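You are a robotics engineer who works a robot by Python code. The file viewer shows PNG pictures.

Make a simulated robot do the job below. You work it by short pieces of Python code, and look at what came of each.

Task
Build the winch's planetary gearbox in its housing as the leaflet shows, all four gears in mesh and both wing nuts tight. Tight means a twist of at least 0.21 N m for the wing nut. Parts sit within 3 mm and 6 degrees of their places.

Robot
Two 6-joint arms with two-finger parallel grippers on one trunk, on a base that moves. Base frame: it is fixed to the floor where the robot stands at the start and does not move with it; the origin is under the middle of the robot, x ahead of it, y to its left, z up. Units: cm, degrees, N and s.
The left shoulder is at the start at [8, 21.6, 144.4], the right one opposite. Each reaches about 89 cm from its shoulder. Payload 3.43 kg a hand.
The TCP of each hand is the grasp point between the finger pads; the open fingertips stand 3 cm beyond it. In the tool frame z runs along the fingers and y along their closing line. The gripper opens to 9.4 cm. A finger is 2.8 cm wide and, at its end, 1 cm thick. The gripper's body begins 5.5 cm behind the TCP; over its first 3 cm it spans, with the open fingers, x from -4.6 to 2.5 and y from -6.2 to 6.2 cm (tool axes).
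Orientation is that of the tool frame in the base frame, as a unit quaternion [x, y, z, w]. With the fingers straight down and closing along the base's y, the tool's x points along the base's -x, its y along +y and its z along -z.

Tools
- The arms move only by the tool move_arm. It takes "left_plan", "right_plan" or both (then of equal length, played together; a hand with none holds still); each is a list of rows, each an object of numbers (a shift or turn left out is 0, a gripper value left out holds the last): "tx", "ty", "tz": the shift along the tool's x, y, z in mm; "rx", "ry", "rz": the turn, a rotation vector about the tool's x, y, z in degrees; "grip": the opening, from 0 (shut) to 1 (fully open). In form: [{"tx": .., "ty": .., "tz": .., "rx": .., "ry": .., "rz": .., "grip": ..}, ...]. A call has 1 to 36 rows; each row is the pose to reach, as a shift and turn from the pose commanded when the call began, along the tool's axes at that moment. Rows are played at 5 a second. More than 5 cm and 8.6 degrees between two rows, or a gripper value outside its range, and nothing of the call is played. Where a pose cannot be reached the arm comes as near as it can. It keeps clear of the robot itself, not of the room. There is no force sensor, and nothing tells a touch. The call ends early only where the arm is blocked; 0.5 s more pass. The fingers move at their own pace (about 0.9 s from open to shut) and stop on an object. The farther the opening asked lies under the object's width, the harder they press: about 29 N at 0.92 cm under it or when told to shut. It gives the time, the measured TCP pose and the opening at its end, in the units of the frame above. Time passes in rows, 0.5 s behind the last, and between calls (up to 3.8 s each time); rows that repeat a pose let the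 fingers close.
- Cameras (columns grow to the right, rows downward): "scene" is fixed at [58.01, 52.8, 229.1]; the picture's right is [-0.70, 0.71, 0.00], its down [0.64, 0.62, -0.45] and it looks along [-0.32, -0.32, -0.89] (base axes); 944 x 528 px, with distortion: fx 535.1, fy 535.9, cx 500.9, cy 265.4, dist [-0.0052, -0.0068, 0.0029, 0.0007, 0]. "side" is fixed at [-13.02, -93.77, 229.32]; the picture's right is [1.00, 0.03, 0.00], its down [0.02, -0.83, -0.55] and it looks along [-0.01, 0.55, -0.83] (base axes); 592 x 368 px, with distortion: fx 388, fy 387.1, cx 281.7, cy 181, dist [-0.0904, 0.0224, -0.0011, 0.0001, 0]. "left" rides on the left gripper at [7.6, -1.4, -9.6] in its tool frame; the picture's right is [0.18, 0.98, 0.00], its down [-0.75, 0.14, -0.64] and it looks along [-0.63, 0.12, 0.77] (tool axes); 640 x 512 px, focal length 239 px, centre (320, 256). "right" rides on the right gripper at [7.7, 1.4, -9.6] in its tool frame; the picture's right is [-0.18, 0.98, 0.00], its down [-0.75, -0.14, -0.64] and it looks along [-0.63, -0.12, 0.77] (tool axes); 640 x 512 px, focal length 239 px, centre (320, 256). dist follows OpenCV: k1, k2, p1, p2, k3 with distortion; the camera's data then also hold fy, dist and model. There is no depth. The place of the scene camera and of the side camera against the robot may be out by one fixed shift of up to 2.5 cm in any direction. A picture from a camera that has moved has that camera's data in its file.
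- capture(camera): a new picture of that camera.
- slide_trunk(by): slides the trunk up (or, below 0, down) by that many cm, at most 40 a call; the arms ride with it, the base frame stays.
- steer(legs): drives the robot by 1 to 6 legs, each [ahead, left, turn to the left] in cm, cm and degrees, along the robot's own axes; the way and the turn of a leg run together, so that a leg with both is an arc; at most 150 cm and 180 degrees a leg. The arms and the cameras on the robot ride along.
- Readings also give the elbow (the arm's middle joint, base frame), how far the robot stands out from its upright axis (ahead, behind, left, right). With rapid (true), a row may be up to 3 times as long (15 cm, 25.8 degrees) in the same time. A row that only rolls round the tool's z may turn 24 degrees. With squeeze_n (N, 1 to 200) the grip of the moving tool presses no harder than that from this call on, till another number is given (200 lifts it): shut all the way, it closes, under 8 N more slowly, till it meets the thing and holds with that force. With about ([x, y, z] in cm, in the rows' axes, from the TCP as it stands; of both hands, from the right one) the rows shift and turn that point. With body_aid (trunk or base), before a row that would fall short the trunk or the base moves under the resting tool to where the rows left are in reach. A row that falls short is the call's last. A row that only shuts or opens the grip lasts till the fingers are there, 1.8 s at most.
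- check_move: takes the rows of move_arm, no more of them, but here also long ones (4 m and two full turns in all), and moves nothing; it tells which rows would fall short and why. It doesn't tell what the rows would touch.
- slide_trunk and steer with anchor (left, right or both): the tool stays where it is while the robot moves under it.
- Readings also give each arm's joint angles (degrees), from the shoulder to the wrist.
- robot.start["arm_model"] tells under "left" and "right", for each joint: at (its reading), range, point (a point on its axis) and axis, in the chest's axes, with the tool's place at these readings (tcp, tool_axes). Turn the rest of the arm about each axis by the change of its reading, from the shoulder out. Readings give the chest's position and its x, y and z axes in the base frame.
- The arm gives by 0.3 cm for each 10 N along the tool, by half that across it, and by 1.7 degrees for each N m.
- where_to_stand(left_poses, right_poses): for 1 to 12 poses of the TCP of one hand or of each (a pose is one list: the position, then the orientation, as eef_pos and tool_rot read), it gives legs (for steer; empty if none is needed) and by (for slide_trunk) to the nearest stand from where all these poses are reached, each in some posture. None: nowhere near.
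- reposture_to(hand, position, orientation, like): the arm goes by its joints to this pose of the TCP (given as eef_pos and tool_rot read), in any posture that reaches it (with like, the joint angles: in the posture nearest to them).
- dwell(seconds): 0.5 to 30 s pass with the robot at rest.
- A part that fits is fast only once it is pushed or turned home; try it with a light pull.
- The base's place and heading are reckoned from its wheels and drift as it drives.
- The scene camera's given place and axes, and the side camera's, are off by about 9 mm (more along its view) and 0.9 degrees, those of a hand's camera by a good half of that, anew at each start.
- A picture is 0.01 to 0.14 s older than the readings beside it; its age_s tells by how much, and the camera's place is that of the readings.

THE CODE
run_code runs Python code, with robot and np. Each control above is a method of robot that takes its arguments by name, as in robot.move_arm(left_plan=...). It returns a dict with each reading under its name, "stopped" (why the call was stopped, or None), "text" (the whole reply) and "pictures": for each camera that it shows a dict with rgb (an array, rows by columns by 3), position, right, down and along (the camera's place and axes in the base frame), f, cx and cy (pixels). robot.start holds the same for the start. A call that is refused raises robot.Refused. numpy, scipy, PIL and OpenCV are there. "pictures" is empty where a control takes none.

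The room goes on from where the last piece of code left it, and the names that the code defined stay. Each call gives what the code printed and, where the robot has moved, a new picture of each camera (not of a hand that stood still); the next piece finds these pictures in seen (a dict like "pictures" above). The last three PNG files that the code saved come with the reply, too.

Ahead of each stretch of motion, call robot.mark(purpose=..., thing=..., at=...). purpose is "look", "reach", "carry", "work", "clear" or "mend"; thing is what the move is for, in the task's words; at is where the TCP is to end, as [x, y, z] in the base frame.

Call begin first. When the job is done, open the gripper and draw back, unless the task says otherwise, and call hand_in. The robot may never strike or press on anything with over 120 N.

Request:
begin()

```text
The code runs in /workdir/runs/start0.
t: 0.0
left_eef_pos: [46.96, 42.49, 99.96]
left_tool_rot: [-0.001, 1.0, 0.0, 0.0]
left_grip_width: 9.42
left_joint angles: [28.2, 16.5, 0.0, 98.1, 0.0, -114.6, -28.2]
left_elbow: [20.39, 28.38, 110.87]
right_eef_pos: [53.26, -45.93, 99.94]
right_tool_rot: [0.0, 1.0, 0.0, -0.001]
right_grip_width: 9.39
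right_joint angles: [28.3, 27.6, 0.0, 80.8, 0.0, -108.4, -28.3]
right_elbow: [25.43, -31.04, 113.87]
trunk travel left (down, up): [-77.5, 6.5]
robot x, y, heading: [-0.02, 0.03, 0.2]
stands out: [58.4, 33.2, 48.7, 52.1]
chest position: [0.06, -0.04, 144.39]
chest axes: [[1.0, 0.0, -0.0002], [0.0, 1.0, 0.0], [0.0002, 0.0, 1.0]]
at 0 s; pictures: scene, right, left, side
```

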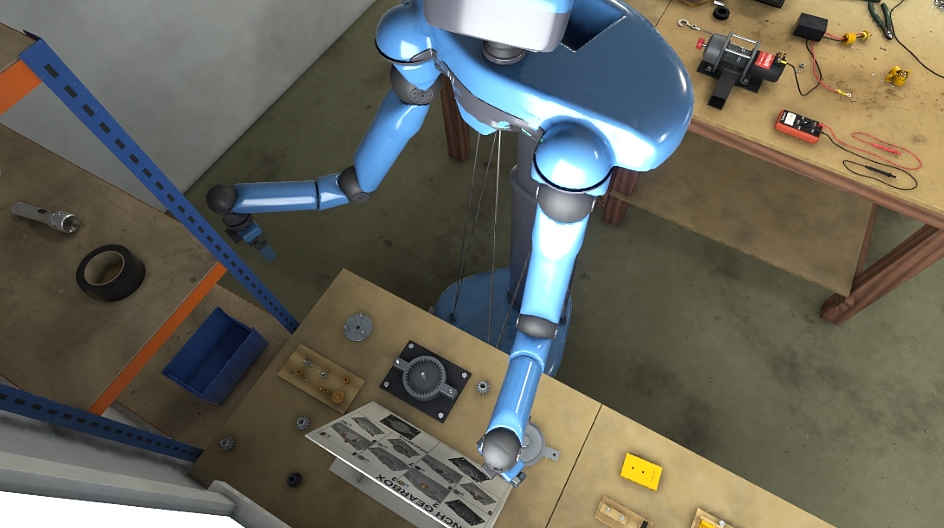

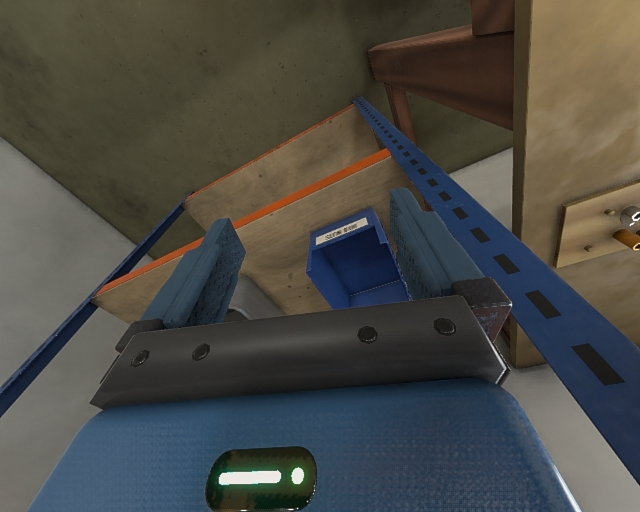

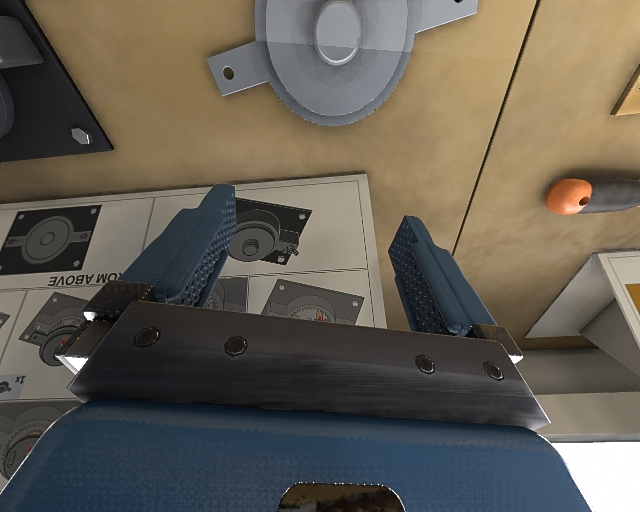

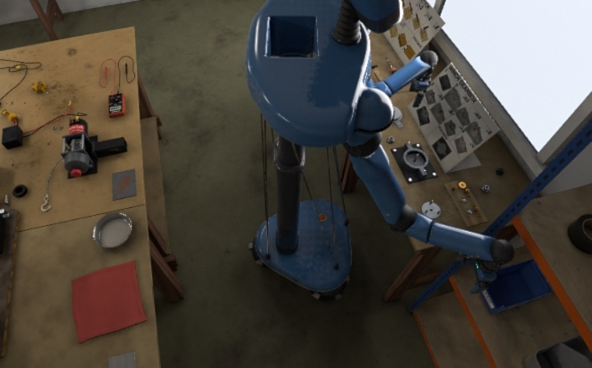

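```python
from PIL import Image
import cv2, os
print(robot.start.keys())
for k,v in robot.start['pictures'].items():
    print(k,{a:(b if a!='rgb' else b.shape) for a,b in v.items()})
print(robot.start['arm_model'])
def crop(p,box,s,name):
    im=Image.fromarray(p['rgb'] if isinstance(p,dict) else p).crop(box)
    im=im.resize((int(im.width*s),int(im.height*s)),Image.LANCZOS); im.save(name)
P0=robot.start['pictures']
crop(P0['scene'],(190,270,580,528),4,'a.png')
crop(P0['side'],(360,30,540,240),6,'b.png')
im=Image.fromarray(P0['scene']['rgb']).crop((290,390,530,528)).rotate(205,expand=True,resample=Image.BICUBIC)
im.resize((im.width*5,im.height*5),Image.LANCZOS).save('c.png')
print(os.getcwd())
```

```text
dict_keys(['stopped', 'text', 't', 'left_eef_pos', 'left_tool_rot', 'left_grip_width', 'left_joint angles', 'left_elbow', 'right_eef_pos', 'right_tool_rot', 'right_grip_width', 'right_joint angles', 'right_elbow', 'trunk travel left (down, up)', 'robot x, y, heading', 'stands out', 'chest position', 'chest axes', 'pictures', 'arm_model'])
scene {'position': array([ 58.01,  52.8 , 229.1 ]), 'right': array([-0.7006,  0.7136,  0.    ]), 'down': array([ 0.6355,  0.6239, -0.4548]), 'along': array([-0.3245, -0.3186, -0.8906]), 'f': 535.1, 'cx': 500.9, 'cy': 265.4, 'fy': 535.9, 'dist': array([-0.0052, -0.0068,  0.0029,  0.0007,  0.    ]), 'model': 'radial', 'age_s': 0.131, 'rgb': (528, 944, 3)}
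right {'position': array([ 45.66, -44.5 , 109.66]), 'right': array([1.855e-01, 9.826e-01, 3.000e-04]), 'down': array([ 0.7535, -0.1425,  0.6418]), 'along': array([ 0.6307, -0.1189, -0.7669]), 'f': 239.1, 'cx': 320.0, 'cy': 256.0, 'age_s': 0.04, 'rgb': (512, 640, 3)}
left {'position': array([ 39.36,  40.97, 109.61]), 'right': array([-0.1836,  0.983 , -0.002 ]), 'down': array([0.7539, 0.1421, 0.6414]), 'along': array([ 0.6307,  0.1163, -0.7672]), 'f': 239.1, 'cx': 320.0, 'cy': 256.0, 'age_s': 0.048, 'rgb': (512, 640, 3)}
side {'position': array([-13.02, -93.77, 229.32]), 'right': array([0.9997, 0.025 , 0.    ]), 'down': array([ 0.0208, -0.8318, -0.5547]), 'along': array([-0.0139,  0.5545, -0.8321]), 'f': 388.0, 'cx': 281.7, 'cy': 181.0, 'fy': 387.1, 'dist': array([-0.0904,  0.0224, -0.0011,  0.0001,  0.    ]), 'model': 'radial', 'age_s': 0.098, 'rgb': (368, 592, 3)}
{'left': {'at': [28.23, 16.47, 0.0, 98.11, 0.0, -114.58, -28.23], 'range': [[-107.0, 107.0], [-66.0, 124.0], [0.0, 0.0], [2.0, 147.0], [-164.0, 164.0], [-115.0, 115.0], [-172.0, 172.0]], 'point': [[7.96, 21.56, 10.21], [7.97, 21.56, 0.02], [10.68, 23.02, -10.4], [20.15, 28.1, -33.68], [29.65, 33.2, -32.82], [46.95, 42.49, -23.83], [46.95, 42.49, -30.83]], 'axis': [[-0.0002, 0.0, 1.0], [0.473, -0.8811, 0.0001], [0.0, 0.0, 0.0], [0.473, -0.8811, 0.0001], [-0.8011, -0.4301, -0.4162], [0.473, -0.881, 0.0001], [-0.0002, 0.0, 1.0]], 'slides': [False, False, False, False, False, False, False], 'tcp': [46.96, 42.49, -44.33], 'tool_axes': [[-1.0, -0.0001, -0.0002], [-0.0001, 1.0, 0.0], [0.0002, 0.0, -1.0]]}, 'right': {'at': [28.26, 27.64, 0.0, 80.79, -0.01, -108.43, -28.26], 'range': [[-107.0, 107.0], [-66.0, 124.0], [0.0, 0.0], [2.0, 147.0], [-164.0, 164.0], [-115.0, 115.0], [-172.0, 172.0]], 'point': [[7.96, -21.56, 10.21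], [7.97, -21.56, 0.02], [12.41, -23.95, -9.61], [25.67, -31.07, -30.37], [35.19, -36.19, -30.66], [53.24, -45.89, -23.83], [53.24, -45.89, -30.83]], 'axis': [[0.0002, 0.0, -1.0], [-0.4734, -0.8808, -0.0001], [0.0, 0.0, 0.0], [-0.4734, -0.8808, -0.0001], [0.8356, -0.4492, 0.3163], [-0.4735, -0.8808, 0.0], [0.0002, -0.0001, -1.0]], 'slides': [False, False, False, False, False, False, False], 'tcp': [53.24, -45.89, -44.33], 'tool_axes': [[-1.0, 0.0, -0.0002], [0.0, 1.0, -0.0001], [0.0002, -0.0001, -1.0]]}}
/workdir/runs/start0
at 0 s; pictures: a.png, b.png, c.png
```

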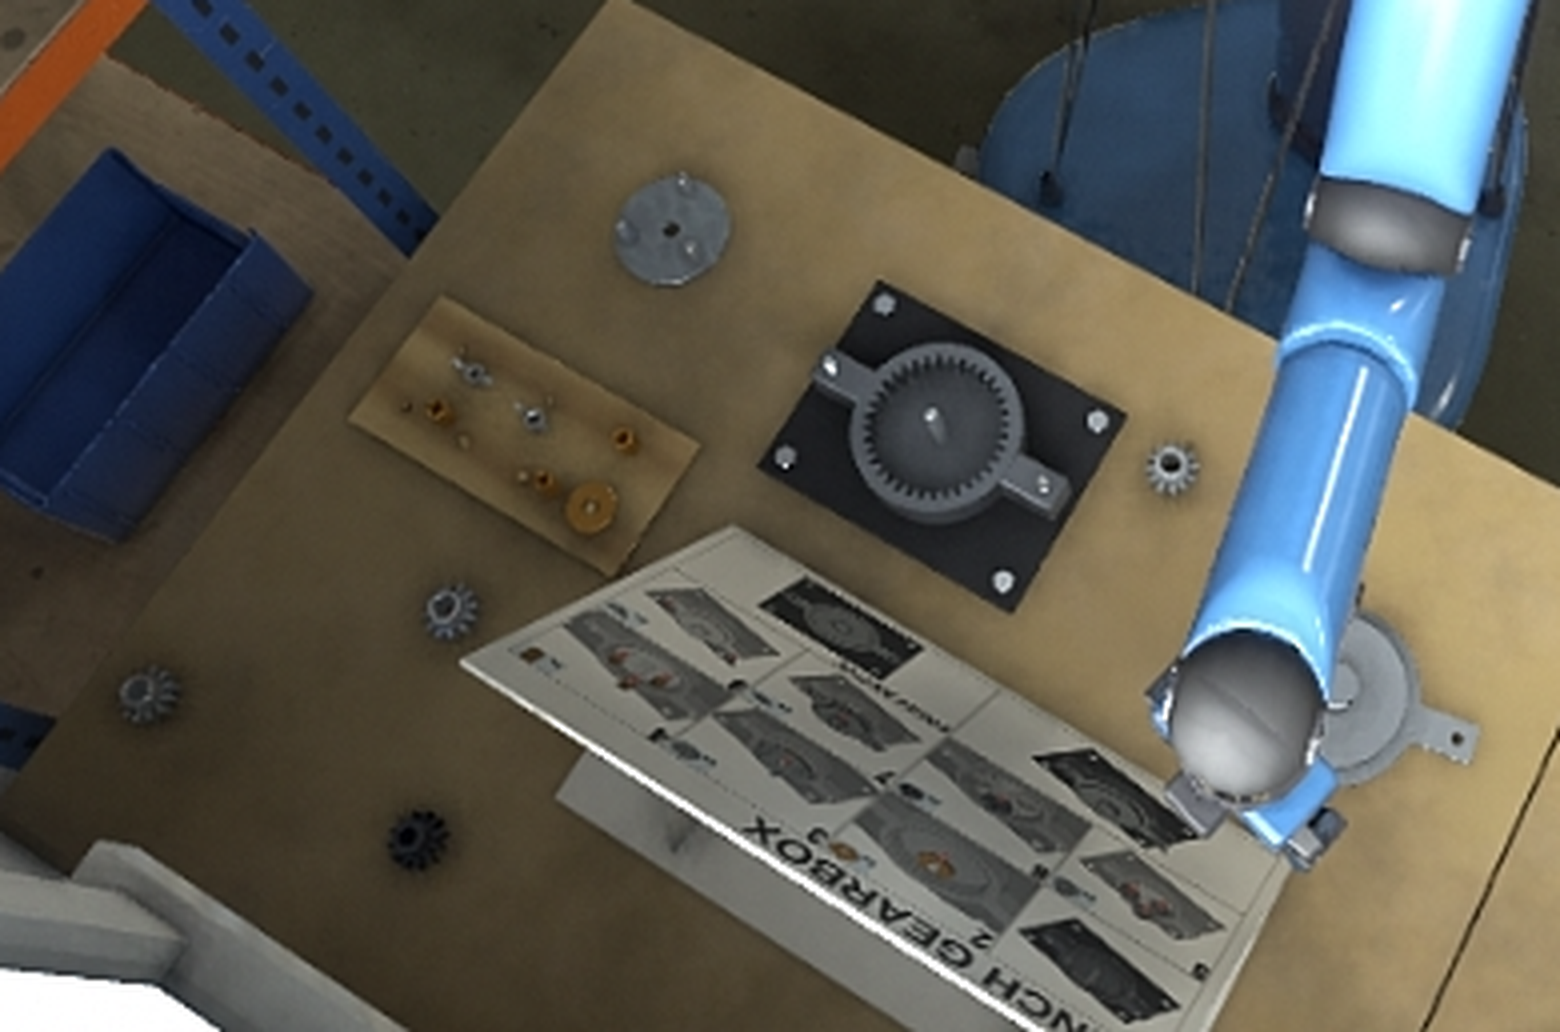

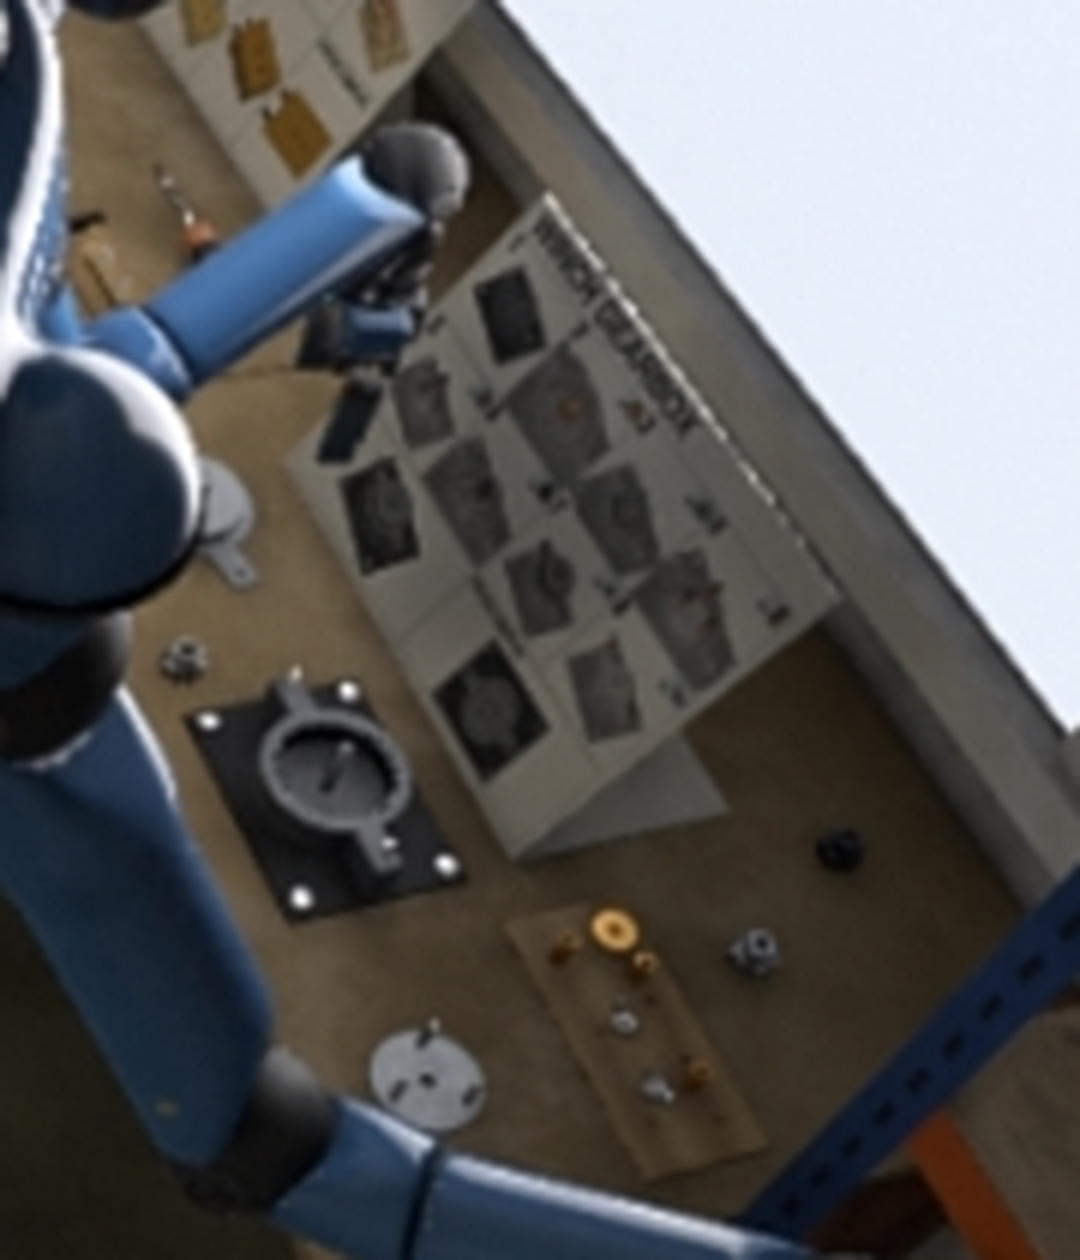

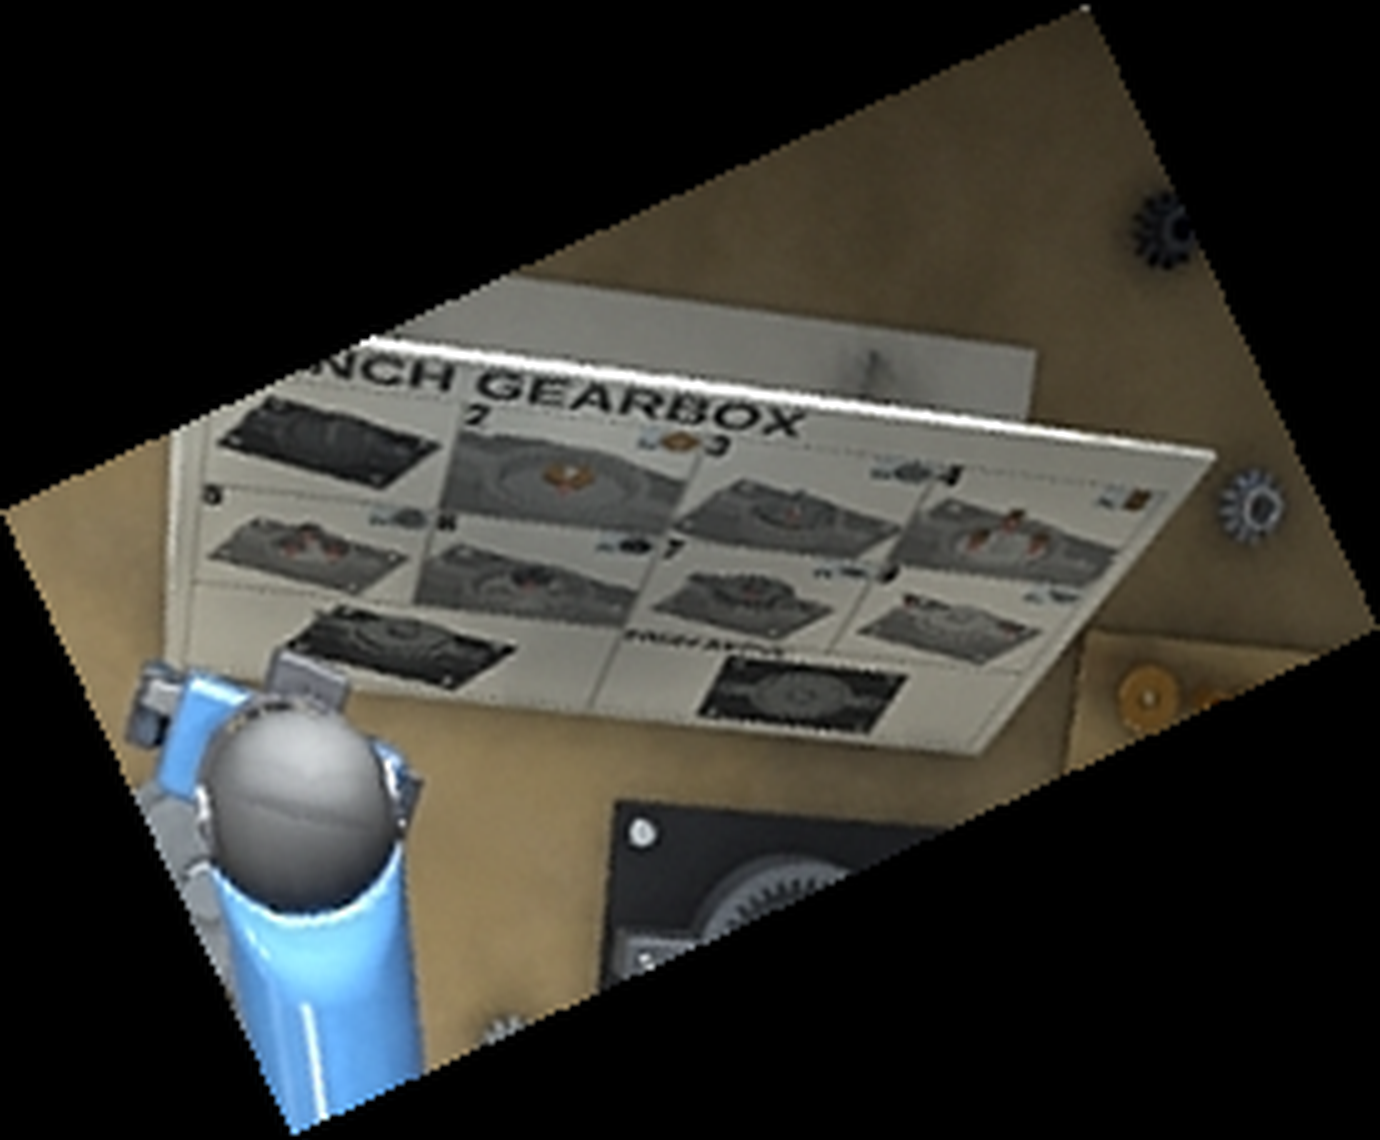

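```python
from scipy.spatial.transform import Rotation as Rot
def K(p): return np.array([[p['f'],0,p['cx']],[0,p.get('fy',p['f']),p['cy']],[0,0,1.]])
def RC(p): return np.array([p['right'],p['down'],p['along']],float).T
def ray(p,u,v):
    d=p.get('dist',None)
    x=cv2.undistortPoints(np.array([[[u,v]]],float),K(p),np.array(d,float) if d is not None else None)[0,0]
    r=RC(p)@np.array([x[0],x[1],1]); return np.array(p['position'],float),r/np.linalg.norm(r)
def onz(p,u,v,z):
    o,r=ray(p,u,v); return o+r*(z-o[2])/r[2]
def proj(p,X):
    X=np.atleast_2d(np.array(X,float)); c=(X-p['position'])@RC(p)
    d=p.get('dist',None)
    uv,_=cv2.projectPoints(c.reshape(-1,1,3),np.zeros(3),np.zeros(3),K(p),np.array(d,float) if d is not None else None)
    return uv.reshape(-1,2)
def tri(obs):
    A=np.zeros((3,3));b=np.zeros(3);L=[]
    for p,u,v in obs:
        o,r=ray(p,u,v);M=np.eye(3)-np.outer(r,r);A+=M;b+=M@o;L.append((o,M))
    X=np.linalg.solve(A,b); return X,[round(float(np.linalg.norm(M@(X-o))),2) for o,M in L]
np.set_printoptions(precision=2,suppress=True,linewidth=150)
S=lambda x,y:(P0['scene'],190+x/4-.5,270+y/4-.5)
D=lambda x,y:(P0['side'],360+x/6-.5,30+y/6-.5)
pts={'bolt_nr':[S(884,304),D(300,897)],'bolt_fr':[S(785,457),D(447,864)],'bolt_nl':[S(1098,420),D(208,720)],'bolt_fl':[S(1003,581),D(349,690),(P0['left'],82,134)],
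'shaft top':[S(931,414),D(346,748)],'carrier':[S(671,230),D(429,1080)],'washer':[S(590,508),D(615,930)],'g1':[S(1171,464),D(186,658)],'g2':[S(447,608),D(760,943)],'sun':[S(412,838),D(843,845)],
'leaf bl':[S(735,525),D(517,860)],'leaf tr':[S(461,660),D(841,600)],'covhole':[(P0['left'],229,73),D(240,572)],'tray1':[S(701,445),D(503,922)],'tray2':[S(349,420),D(768,1145)],'tray3':[S(444,295),D(645,1180)],
'stud r':[S(830,366),D(391,843)],'stud l':[S(1044,486),D(296,673)]}
for k,o in pts.items(): print(k,*tri(o))
crop(P0['left'],(0,150,400,512),3,'a.png')
```

```text
bolt_nr [41.36  2.27 88.65] [0.38, 0.38]
bolt_fr [52.96  5.54 88.69] [0.32, 0.32]
bolt_nl [36.69 18.57 88.82] [0.37, 0.37]
bolt_fl [48.21 22.09 88.19] [0.67, 0.39, 0.53]
shaft top [44.78 11.95 94.21] [0.33, 0.33]
carrier [ 48.29 -12.69  88.07] [0.26, 0.26]
washer [64.04 -0.66 89.57] [0.32, 0.32]
g1 [35.52 24.24 89.48] [0.31, 0.31]
g2 [74.36 -1.91 90.17] [0.23, 0.23]
sun [83.93  7.57 89.49] [0.36, 0.36]
leaf bl [58.35  6.4  88.32] [0.06, 0.06]
leaf tr [ 72.64  10.17 114.11] [0.14, 0.14]
covhole [41.43 34.74 88.22] [0.04, 0.04]
tray1 [56.37  0.75 88.22] [0.29, 0.29]
tray2 [ 71.84 -17.5   88.04] [0.33, 0.33]
tray3 [ 62.26 -20.27  87.86] [0.25, 0.25]
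stud r [47.19  4.4  92.81] [0.29, 0.29]
stud l [42.71 20.17 92.85] [0.32, 0.32]
at 0 s; pictures: a.png
```

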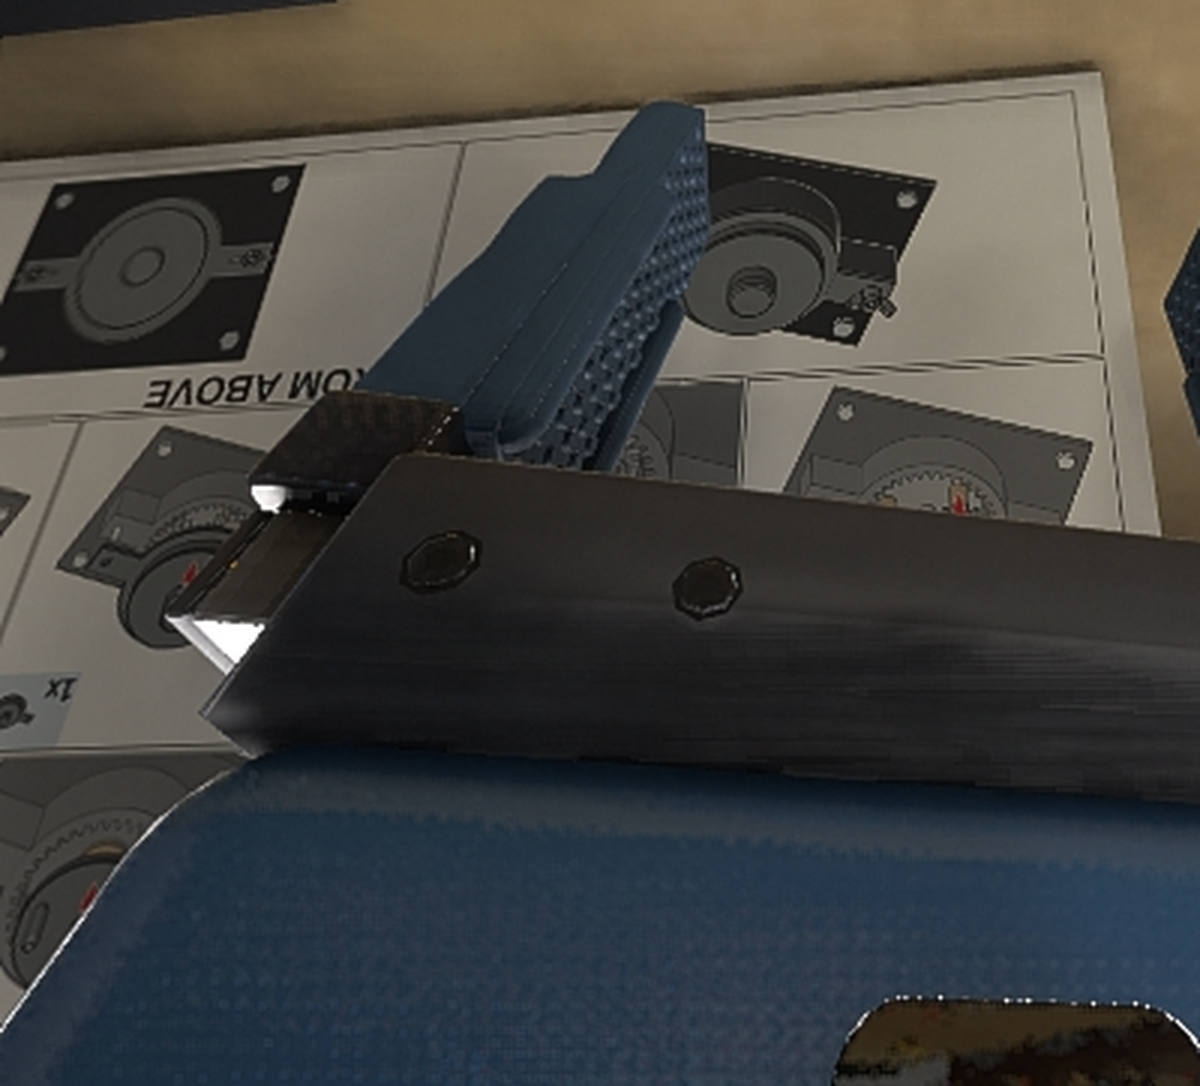

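```python
def avg(cam,n=6):
    L=[robot.capture(camera=cam)['pictures'][cam] for i in range(n)]
    p=dict(L[-1]); p['rgb']=np.mean([l['rgb'] for l in L],0).round().astype(np.uint8); return p
t0=robot.capture(camera='scene'); print(t0.keys(), t0.get('t'))
SC=avg('scene',6); SD=avg('side',6)
def gam(p,g=0.7): return (255*((p['rgb'] if isinstance(p,dict) else p)/255.)**g).astype(np.uint8)
crop(gam(SC),(400,100,640,400),4,'a.png')
crop(gam(SD,0.55),(230,100,592,368),4,'b.png')
crop(gam(SC),(0,0,380,528),2.5,'c.png')
```

```text
dict_keys(['stopped', 'text', 'taken', 'pictures']) None
at 0 s; pictures: a.png, b.png, c.png
```

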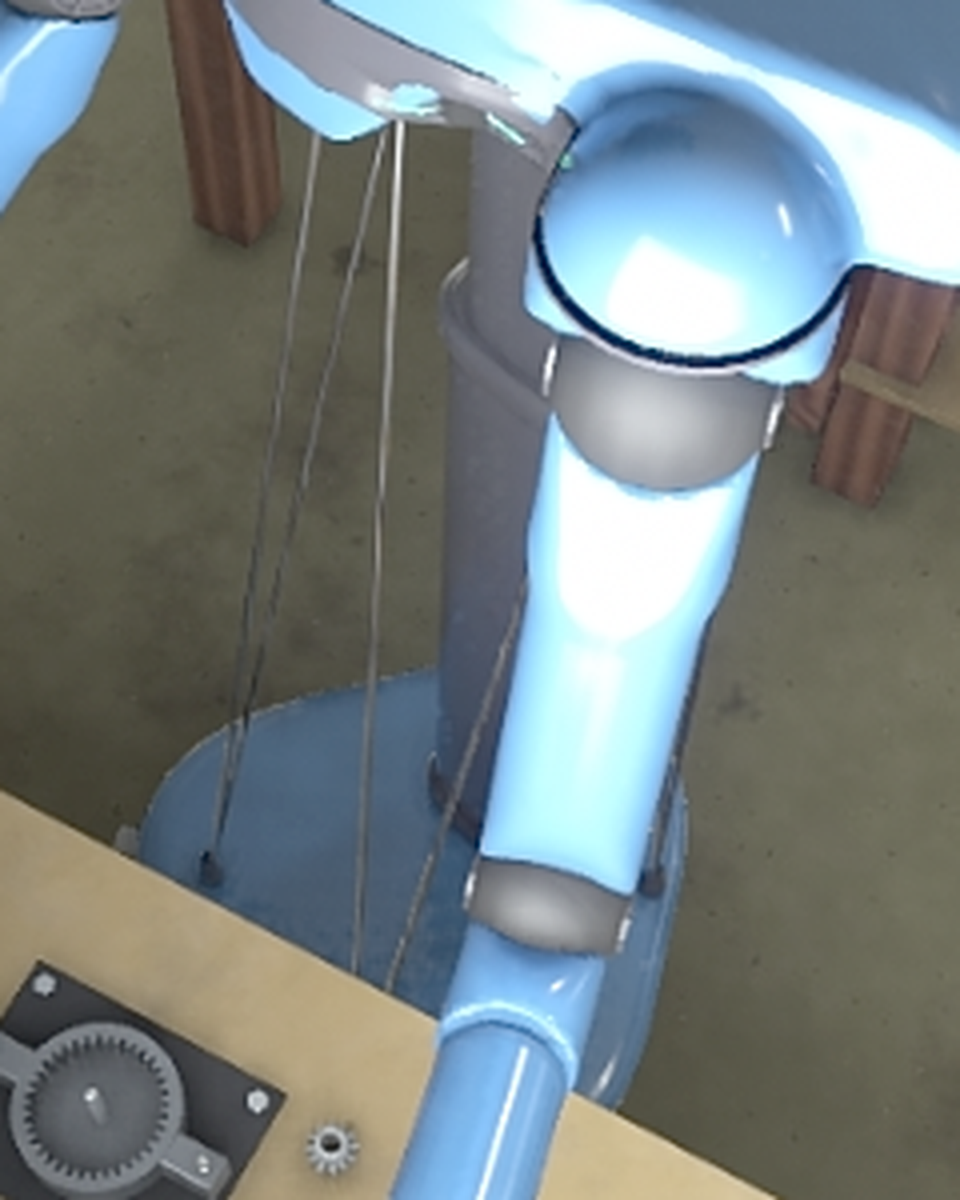

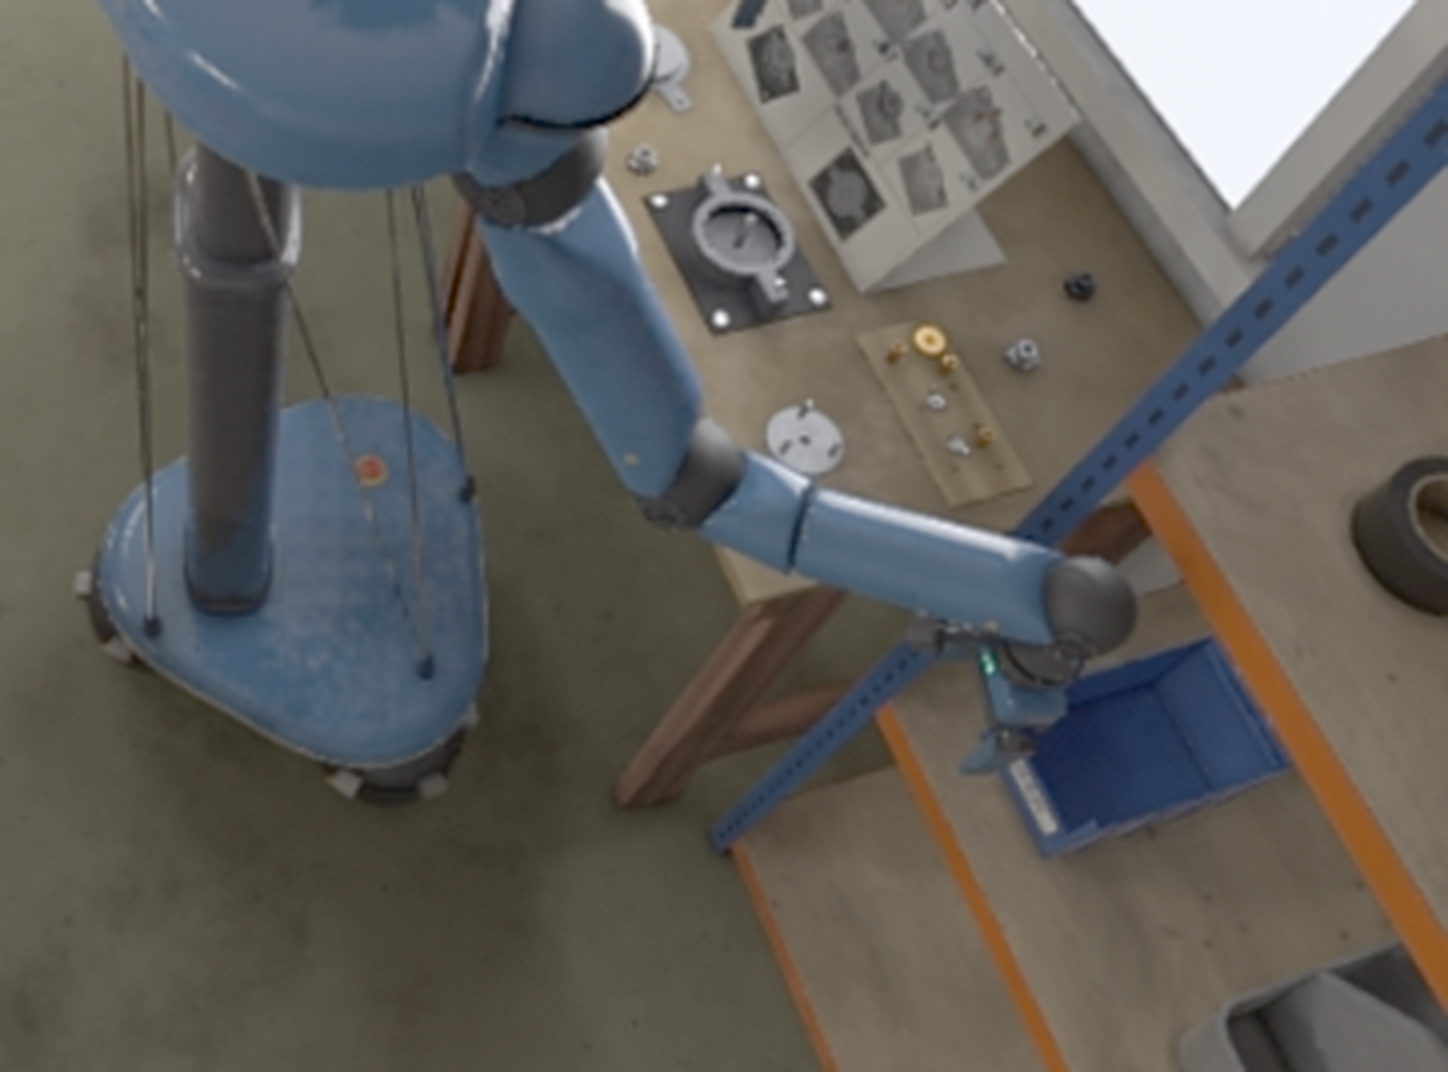

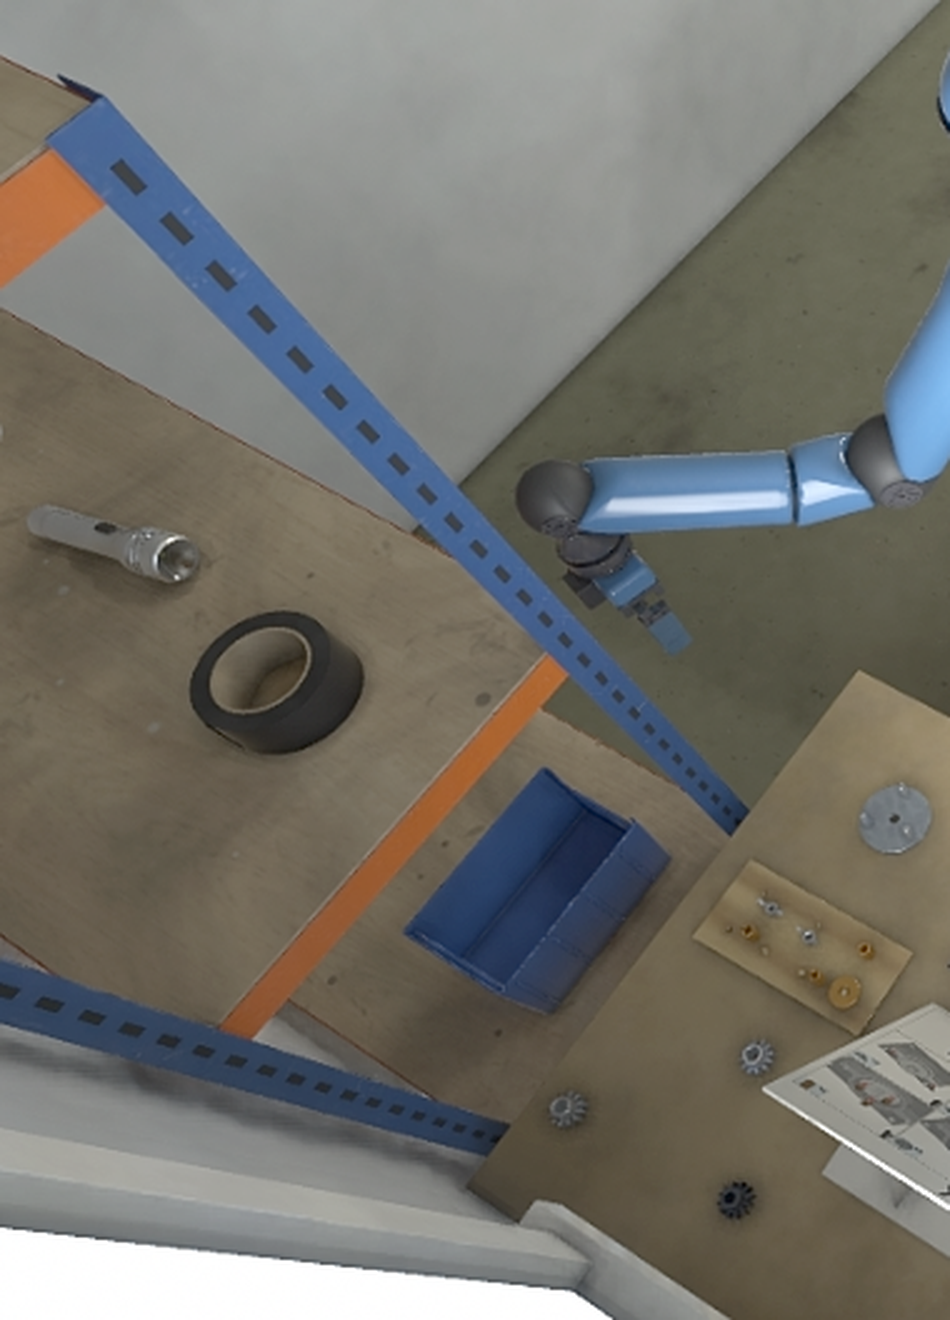

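```python
A=lambda x,y:(SC,400+x/4-.5,100+y/4-.5)
B=lambda x,y:(SD,230+x/4-.5,100+y/4-.5)
C=lambda x,y:(SC,x/2.5-.5,y/2.5-.5)
print('corner',*tri([C(861,670),B(748,603)]))
print('rod foot R',*tri([A(210,872),B(426,668)]))
print('rod foot L z=20',onz(*B(467,490),20))
for n,o in {'corner':C(861,670),'far corner':C(468,1187),'edge':A(0,792),'edge2':A(780,1200),'g3':C(568,1108),'g2':C(757,1056),'sun':C(736,1198),'seam':(SC,601,403),'stand':(SC,329,469)}.items(): print(n,onz(*o,87.5))
print('post foot',onz(*B(722,850),0), 'leg',onz(*B(625,805),0),onz(*B(680,798),0),'leg2',onz(*B(452,372),0),onz(*B(500,365),0))
print('shelf corner',*tri([C(553,655),B(1135,470)]))
for x,y in [(487,620),(470,700),(440,745),(380,762),(470,480),(430,415),(360,397),(95,570)]: print('base',onz(*B(x,y),15),onz(*B(x,y),20))
print('sill',*tri([C(540,1203),B(1232,300)]))
print('tape',*tri([C(262,668),B(1448,510)]))
for h in ('left','right'):
    print(h,proj(SC,robot.start[h+'_eef_pos']),proj(SD,robot.start[h+'_eef_pos']),proj(SC,robot.start[h+'_elbow']),proj(SD,robot.start[h+'_elbow']))
dn=[0,1,0,0]
print(robot.where_to_stand(right_poses=[[45,12,91]+dn,[84,7.6,90]+dn,[86,-16,90]+dn,[48,-12.7,89]+dn]))
```

```text
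corner [ 39.34 -30.91  86.95] [0.15, 0.15]
rod foot R [ 15.02 -15.99  29.43] [0.58, 0.58]
rod foot L z=20 [23.45 16.68 20.  ]
corner [ 39.54 -30.66  87.5 ]
far corner [102.54 -12.99  87.5 ]
edge [ 34.3  -11.47  87.5 ]
edge2 [17.37 47.41 87.5 ]
g3 [ 91.37 -12.36  87.5 ]
g2 [74.75 -2.81 87.5 ]
sun [84.35  6.93 87.5 ]
seam [16.88 49.22 87.5 ]
stand [76.88 11.32 87.5 ]
post foot [ 61.06 -32.11   0.  ] leg [ 47.35 -25.48   0.  ] [ 55.79 -24.34   0.  ] leg2 [25.82 50.43  0.  ] [34.36 52.08  0.  ]
shelf corner [ 62.37 -33.17 119.55] [0.44, 0.44]
base [25.92 -2.4  15.  ] [25.01 -4.53 20.  ]
base [ 22.61 -14.87  15.  ] [ 21.78 -16.72  20.  ]
base [ 17.94 -21.65  15.  ] [ 17.21 -23.33  20.  ]
base [  9.34 -24.28  15.  ] [  8.82 -25.9   20.  ]
base [24.9 21.1 15. ] [24.02 18.42 20.  ]
base [19.25 32.76 15.  ] [18.5  29.81 20.  ]
base [ 8.11 35.87 15.  ] [ 7.62 32.85 20.  ]
base [-32.63   4.36  15.  ] [-32.17   2.07  20.  ]
sill [94.12 -1.18 99.12] [0.91, 0.91]
tape [ 79.74 -41.79 129.52] [0.54, 0.54]
left [[502.64 464.96]] [[414.62  96.51]] [[539.08 328.04]] [[366.34  99.42]]
right [[258.87 244.5 ]] [[472.81 275.13]] [[359.66 186.75]] [[399.71 218.22]]
{'stopped': None, 'text': 'legs: None\nby: None', 'legs': None, 'by': None, 'pictures': {}}
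at 0 s; pictures: scene, side
```

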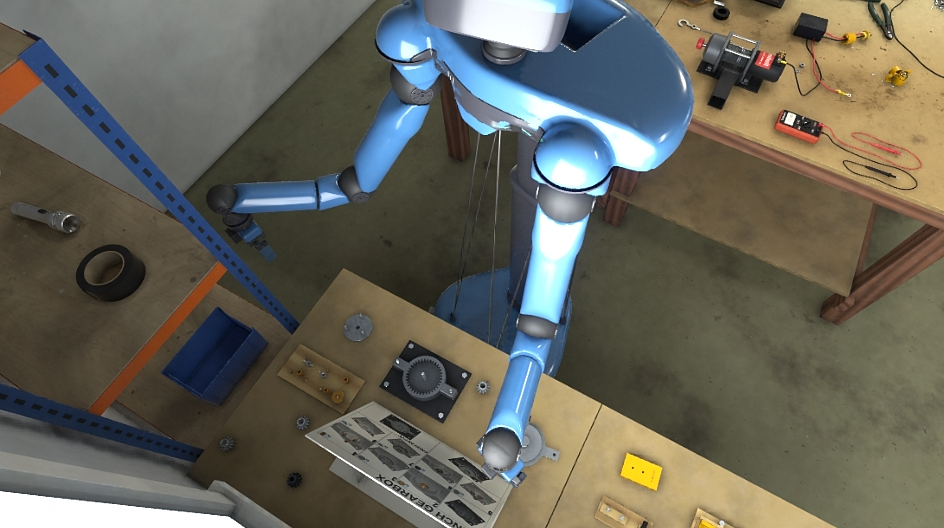

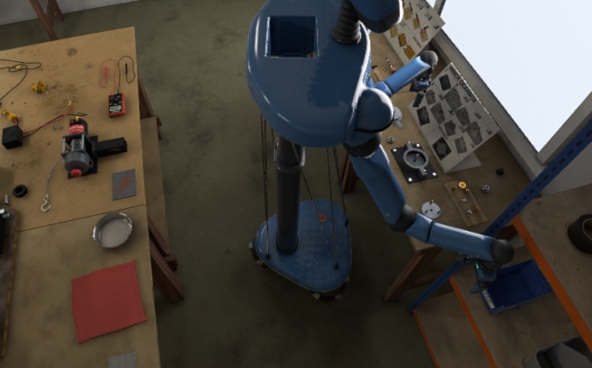

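```python
def line2(o1a,o1b,o2a,o2b,zs):
    Ns=[];ds=[]
    for a,b in ((o1a,o1b),(o2a,o2b)):
        o,r1=ray(*a);_,r2=ray(*b);n=np.cross(r1,r2);Ns.append(n);ds.append(n@o)
    return [np.linalg.solve(np.array(Ns+[[0,0,1]]),ds+[z]) for z in zs]
print('R1',line2(A(210,872),A(317,140),B(426,668),B(390,190),[25,80,87,120]))
print('R2',line2(A(210,872),A(383,135),B(426,668),B(390,190),[25,80,87,120]))
print('R3',line2(A(210,872),A(317,140),B(426,668),B(250,175),[25,80,87,120]))
print('R4',line2(A(210,872),A(383,135),B(426,668),B(250,175),[25,80,87,120]))
print('L1',line2(A(357,970),A(402,125),B(467,490),B(422,188),[25,80,87,120]))
print('L2',line2(A(390,988),A(525,590),B(467,490),B(415,188),[25,80,87,120]))
AM=robot.start['arm_model']
def fk(h,q,full=False):
    m=AM[h];T=np.eye(4);pts=[]
    for i in range(7):
        ax=np.array(m['axis'][i]);p=np.array(m['point'][i]);pts.append((T@np.r_[p,1])[:3])
        if np.linalg.norm(ax)<.5: continue
        R=Rot.from_rotvec(ax/np.linalg.norm(ax)*np.radians(q[i]-m['at'][i])).as_matrix()
        M=np.eye(4);M[:3,:3]=R;M[:3,3]=p-R@p;T=T@M
    p=(T@np.r_[m['tcp'],1])[:3];R=T[:3,:3]@np.array(m['tool_axes']).T
    return (p,R,pts) if full else (p,R)
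# fingers-down workspace: horizontal radius against TCP drop under the shoulder
for drop in (30,35,40,42,44,46,48,50,52,54,56,58,60):
    ok=[]
    for sp in np.arange(-66,124,.5):
        pass
    res=[]
    for e in np.arange(2,147,.5):
        # planar
        u0=np.array([np.hypot(20.15-7.97,28.1-21.56),-33.70]);f0=np.array([np.hypot(46.95-20.15,42.49-28.1),9.85])
        rot=lambda a,v:np.array([np.cos(a)*v[0]-np.sin(a)*v[1],np.sin(a)*v[0]+np.cos(a)*v[1]])
        w=u0+rot(np.radians(e-98.11),f0);L=np.linalg.norm(w);dz=-(drop-20.5)
        if L<abs(dz):continue
        r=np.sqrt(L*L-dz*dz);a=np.degrees(np.arctan2(dz,r)-np.arctan2(w[1],w[0]))
        if 16.47+a+e<=115 and 16.47+a>-66: res.append(r)
    print(drop,round(min(res),1),round(max(res),1))
```

```text
R1 [array([ 15.18, -17.31,  25.  ]), array([  7.11, -14.33,  80.  ]), array([  6.08, -13.96,  87.  ]), array([  1.23, -12.17, 120.  ])]
R2 [array([ 15.18, -17.38,  25.  ]), array([  7.06, -11.93,  80.  ]), array([  6.02, -11.24,  87.  ]), array([  1.15,  -7.97, 120.  ])]
R3 [array([ 15.9 , -16.72,  25.  ]), array([  2.49, -18.08,  80.  ]), array([  0.79, -18.25,  87.  ]), array([ -7.26, -19.07, 120.  ])]
R4 [array([ 15.94, -16.86,  25.  ]), array([  1.76, -15.56,  80.  ]), array([ -0.04, -15.39,  87.  ]), array([ -8.55, -14.61, 120.  ])]
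L1 [array([22.81, 10.57, 25.  ]), array([11.78,  3.38, 80.  ]), array([10.38,  2.47, 87.  ]), array([  3.77,  -1.84, 120.  ])]
L2 [array([22.91, 10.18, 25.  ]), array([10.75, 10.86, 80.  ]), array([ 9.21, 10.94, 87.  ]), array([  1.91,  11.34, 120.  ])]
30 61.2 67.7
35 57.3 66.8
40 51.7 65.6
42 48.7 64.9
44 13.3 64.2
46 8.9 63.5
48 1.9 62.6
50 3.5 61.7
52 1.8 60.7
54 3.0 59.6
56 3.5 58.5
58 3.6 57.2
60 3.2 55.8
at 0 s; pictures: none, as the robot has not moved
```

```python
from scipy.spatial.transform import Slerp
TH=np.radians(15.9); U=np.array([np.cos(TH),np.sin(TH),0]); V=np.array([-np.sin(TH),np.cos(TH),0]); Z=np.array([0,0,1.])
def W(u,v,z): return u*U+v*V+z*Z
def uv(p): p=np.array(p); return np.array([p@U,p@V,p[2]])
R0=Rot.from_matrix(np.diag([-1.,1,-1]))
def RD(yaw,tilt=0): return Rot.from_euler('z',yaw,degrees=True)*Rot.from_euler('y',-tilt,degrees=True)*R0
ST={'r':robot.start}
def pose(h): r=ST['r']; return np.array(r[h+'_eef_pos'],float),Rot.from_quat(r[h+'_tool_rot'])
def path(h,wps,v=3.6,w=7.0,blend=2.5,n=None,start=None,vend=None):
    """wps: (pos,Rot,grip or None); corners rounded, speed eased; returns poses"""
    p0,r0=start or pose(h); g=ST['r'][h+'_grip_width']/9.4
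    P=[p0];Rs=[r0];G=[min(1,g)];useg=any(len(x)>2 and x[2] is not None for x in wps)
    for x in wps:
        P.append(np.array(x[0],float));Rs.append(x[1] if x[1] is not None else Rs[-1]);G.append(x[2] if len(x)>2 and x[2] is not None else G[-1])
    c=[max(np.linalg.norm(P[i+1]-P[i])/v,np.degrees((Rs[i].inv()*Rs[i+1]).magnitude())/w,1e-3) for i in range(len(P)-1)]
    s=np.r_[0,np.cumsum(c)];P=np.array(P);sl=Slerp(s,Rot.concatenate(Rs))
    lin=lambda t:np.array([np.interp(t,s,P[:,k]) for k in range(3)])
    def pos(t):
        for i in range(1,len(s)-1):
            b=min(blend/v,c[i-1]/2,c[i]/2)
            if b>0 and abs(t-s[i])<b:
                a=(t-s[i]+b)/(2*b);return (1-a)**2*lin(s[i]-b)+2*a*(1-a)*P[i]+a*a*lin(s[i]+b)
        return lin(t)
    N=n or int(np.ceil(s[-1]))+2
    sp=np.minimum(1,np.minimum((np.arange(N)+.7)/2.2,(N-np.arange(N)-.4)/2.6));ts=np.minimum(np.cumsum(sp)/sp.sum()*s[-1],s[-1])
    return [(pos(t),sl([t])[0],float(np.interp(t,s,G)) if useg else None) for t in ts]
def rows(h,poses,start=None):
    p0,r0=start or pose(h);out=[]
    for p,r,g in poses:
        t=r0.inv().apply(p-p0)*10;rv=np.degrees((r0.inv()*r).as_rotvec())
        d=dict(zip(('tx','ty','tz','rx','ry','rz'),[round(float(a),3) for a in (*t,*rv)]))
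        if g is not None:d['grip']=round(float(np.clip(g,0,1)),4)
        out.append(d)
    return out
LOG=[]
def show(r):
    ST['r']=r;LOG.append(r)
    print('t',r['t'],'stopped',r['stopped'],'chest',r['chest position'],'base',r['robot x, y, heading'])
    for h in('left','right'):
        p,R=pose(h);m=R.as_matrix()
        print(' ',h,p,'uv',uv(p)[:2],'yaw %.1f'%np.degrees(np.arctan2(-m[0,1],m[1,1])),'z',np.round(m[:,2]*100,1),'grip',r[h+'_grip_width'],r[h+'_joint angles'])
    return r
def go(left=None,right=None,check=False,kw={},**k):
    pl={h:path(h,w,**k) for h,w in(('left',left),('right',right)) if w}
    N=max(len(x) for x in pl.values())
    if len(pl)>1: pl={h:path(h,w,**{**k,'n':N}) for h,w in(('left',left),('right',right))}
    a={h+'_plan':rows(h,x) for h,x in pl.items()}
    if check: print(N,robot.check_move(**a)['text']);return
    return show(robot.move_arm(**a,**kw))
Lw=[(W(54,22,106),RD(8,18)),(W(59,11,111.6),RD(16,39))]
Rw=[([42,-39,100],RD(-8)),([31.5,-22.8,100],RD(-18))]
go(Lw,Rw,check=True)
```

```text
12 right hand would fall short: row 4, 5, 6, 7, 8, 9, 10, 11, 12 (row 4: joint 5 at its end (1 is at the shoulder); short by 1.1 cm and 1.0 degrees; the last pose is in reach with the trunk moved by 5.0 cm; with body_aid the robot looks for a place from which the rows are in reach)
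at 0 s; pictures: scene, side
```

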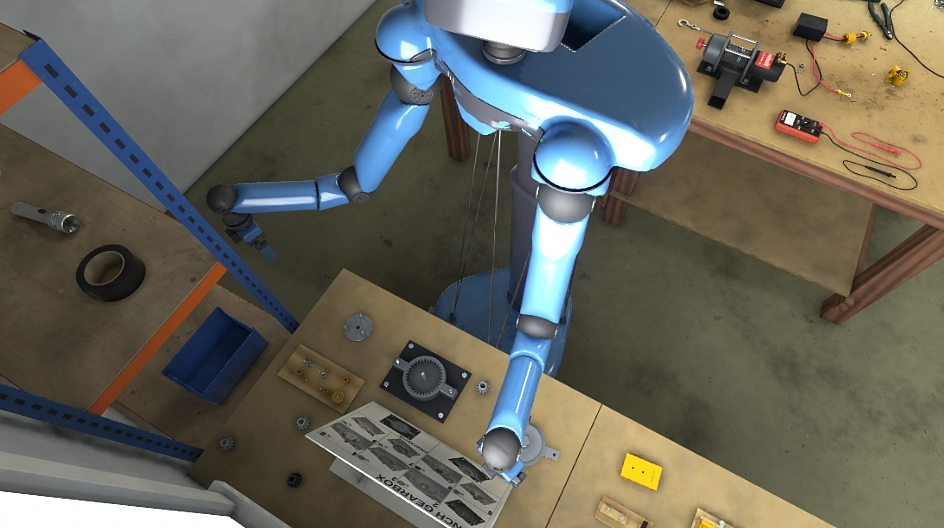

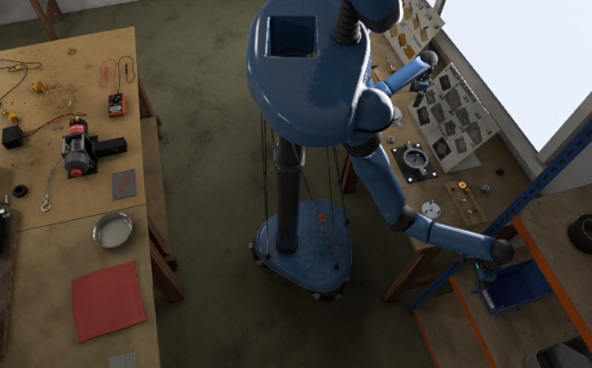

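```python
robot.mark(purpose='reach',thing='thrust washer',at=[31.5,-22.8,101])
show(robot.slide_trunk(by=4))
Lw=[(W(55,22,107.5),RD(8,18)),(W(59,11,111.6),RD(16,39))]
Rw=[([42,-39,101],RD(-8)),([31.5,-22.8,101],RD(-18))]
pl={h+'_plan':rows(h,path(h,w,n=12)) for h,w in(('left',Lw),('right',Rw))}
c=robot.check_move(**pl);print(c)
if 'short' not in c['text'] or 'no row' in c['text'].lower():
    robot.mark(purpose='look',thing='leaflet',at=list(W(59,11,111.6)))
    r=show(robot.move_arm(**pl));print(r['pictures'].keys())
    LF=avg('left',4)
    im=Image.fromarray(gam(LF,.8)).crop((0,0,640,360)).rotate(180);im.resize((1920,1080),Image.LANCZOS).save('a.png')
```

```text
t 1.1 stopped None chest [0.1, 0.03, 148.32] base [-0.02, 0.03, 0.2]
  left [ 47.04  42.48 103.75] uv [56.88 27.97] yaw 0.1 z [  -0.2   -0.  -100. ] grip 9.42 [28.2, 16.4, 0.0, 98.0, 0.0, -114.5, -28.2]
  right [ 53.3  -45.87 103.9 ] uv [ 38.69 -58.72] yaw -0.0 z [  -0.4    0.  -100. ] grip 9.39 [28.2, 27.6, 0.0, 80.6, 0.0, -108.3, -28.2]
{'stopped': None, 'text': 'every row is in reach', 'every row is in reach': '', 'pictures': {}}
t 3.9 stopped None chest [0.06, 0.05, 148.39] base [-0.02, 0.03, 0.2]
  left [ 53.65  26.64 111.9 ] uv [58.9  10.92] yaw 16.0 z [ 60.3  17.6 -77.8] grip 9.42 [2.6, 2.5, 0.0, 123.1, -8.7, -87.3, 10.8]
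  right [ 31.51 -22.83 101.  ] uv [ 24.05 -30.59] yaw -17.8 z [   0.6    0.1 -100. ] grip 9.39 [3.2, -17.2, 0.0, 130.1, 0.1, -112.6, 14.8]
dict_keys([])
at 4 s; pictures: scene, right, left, side, a.png
```

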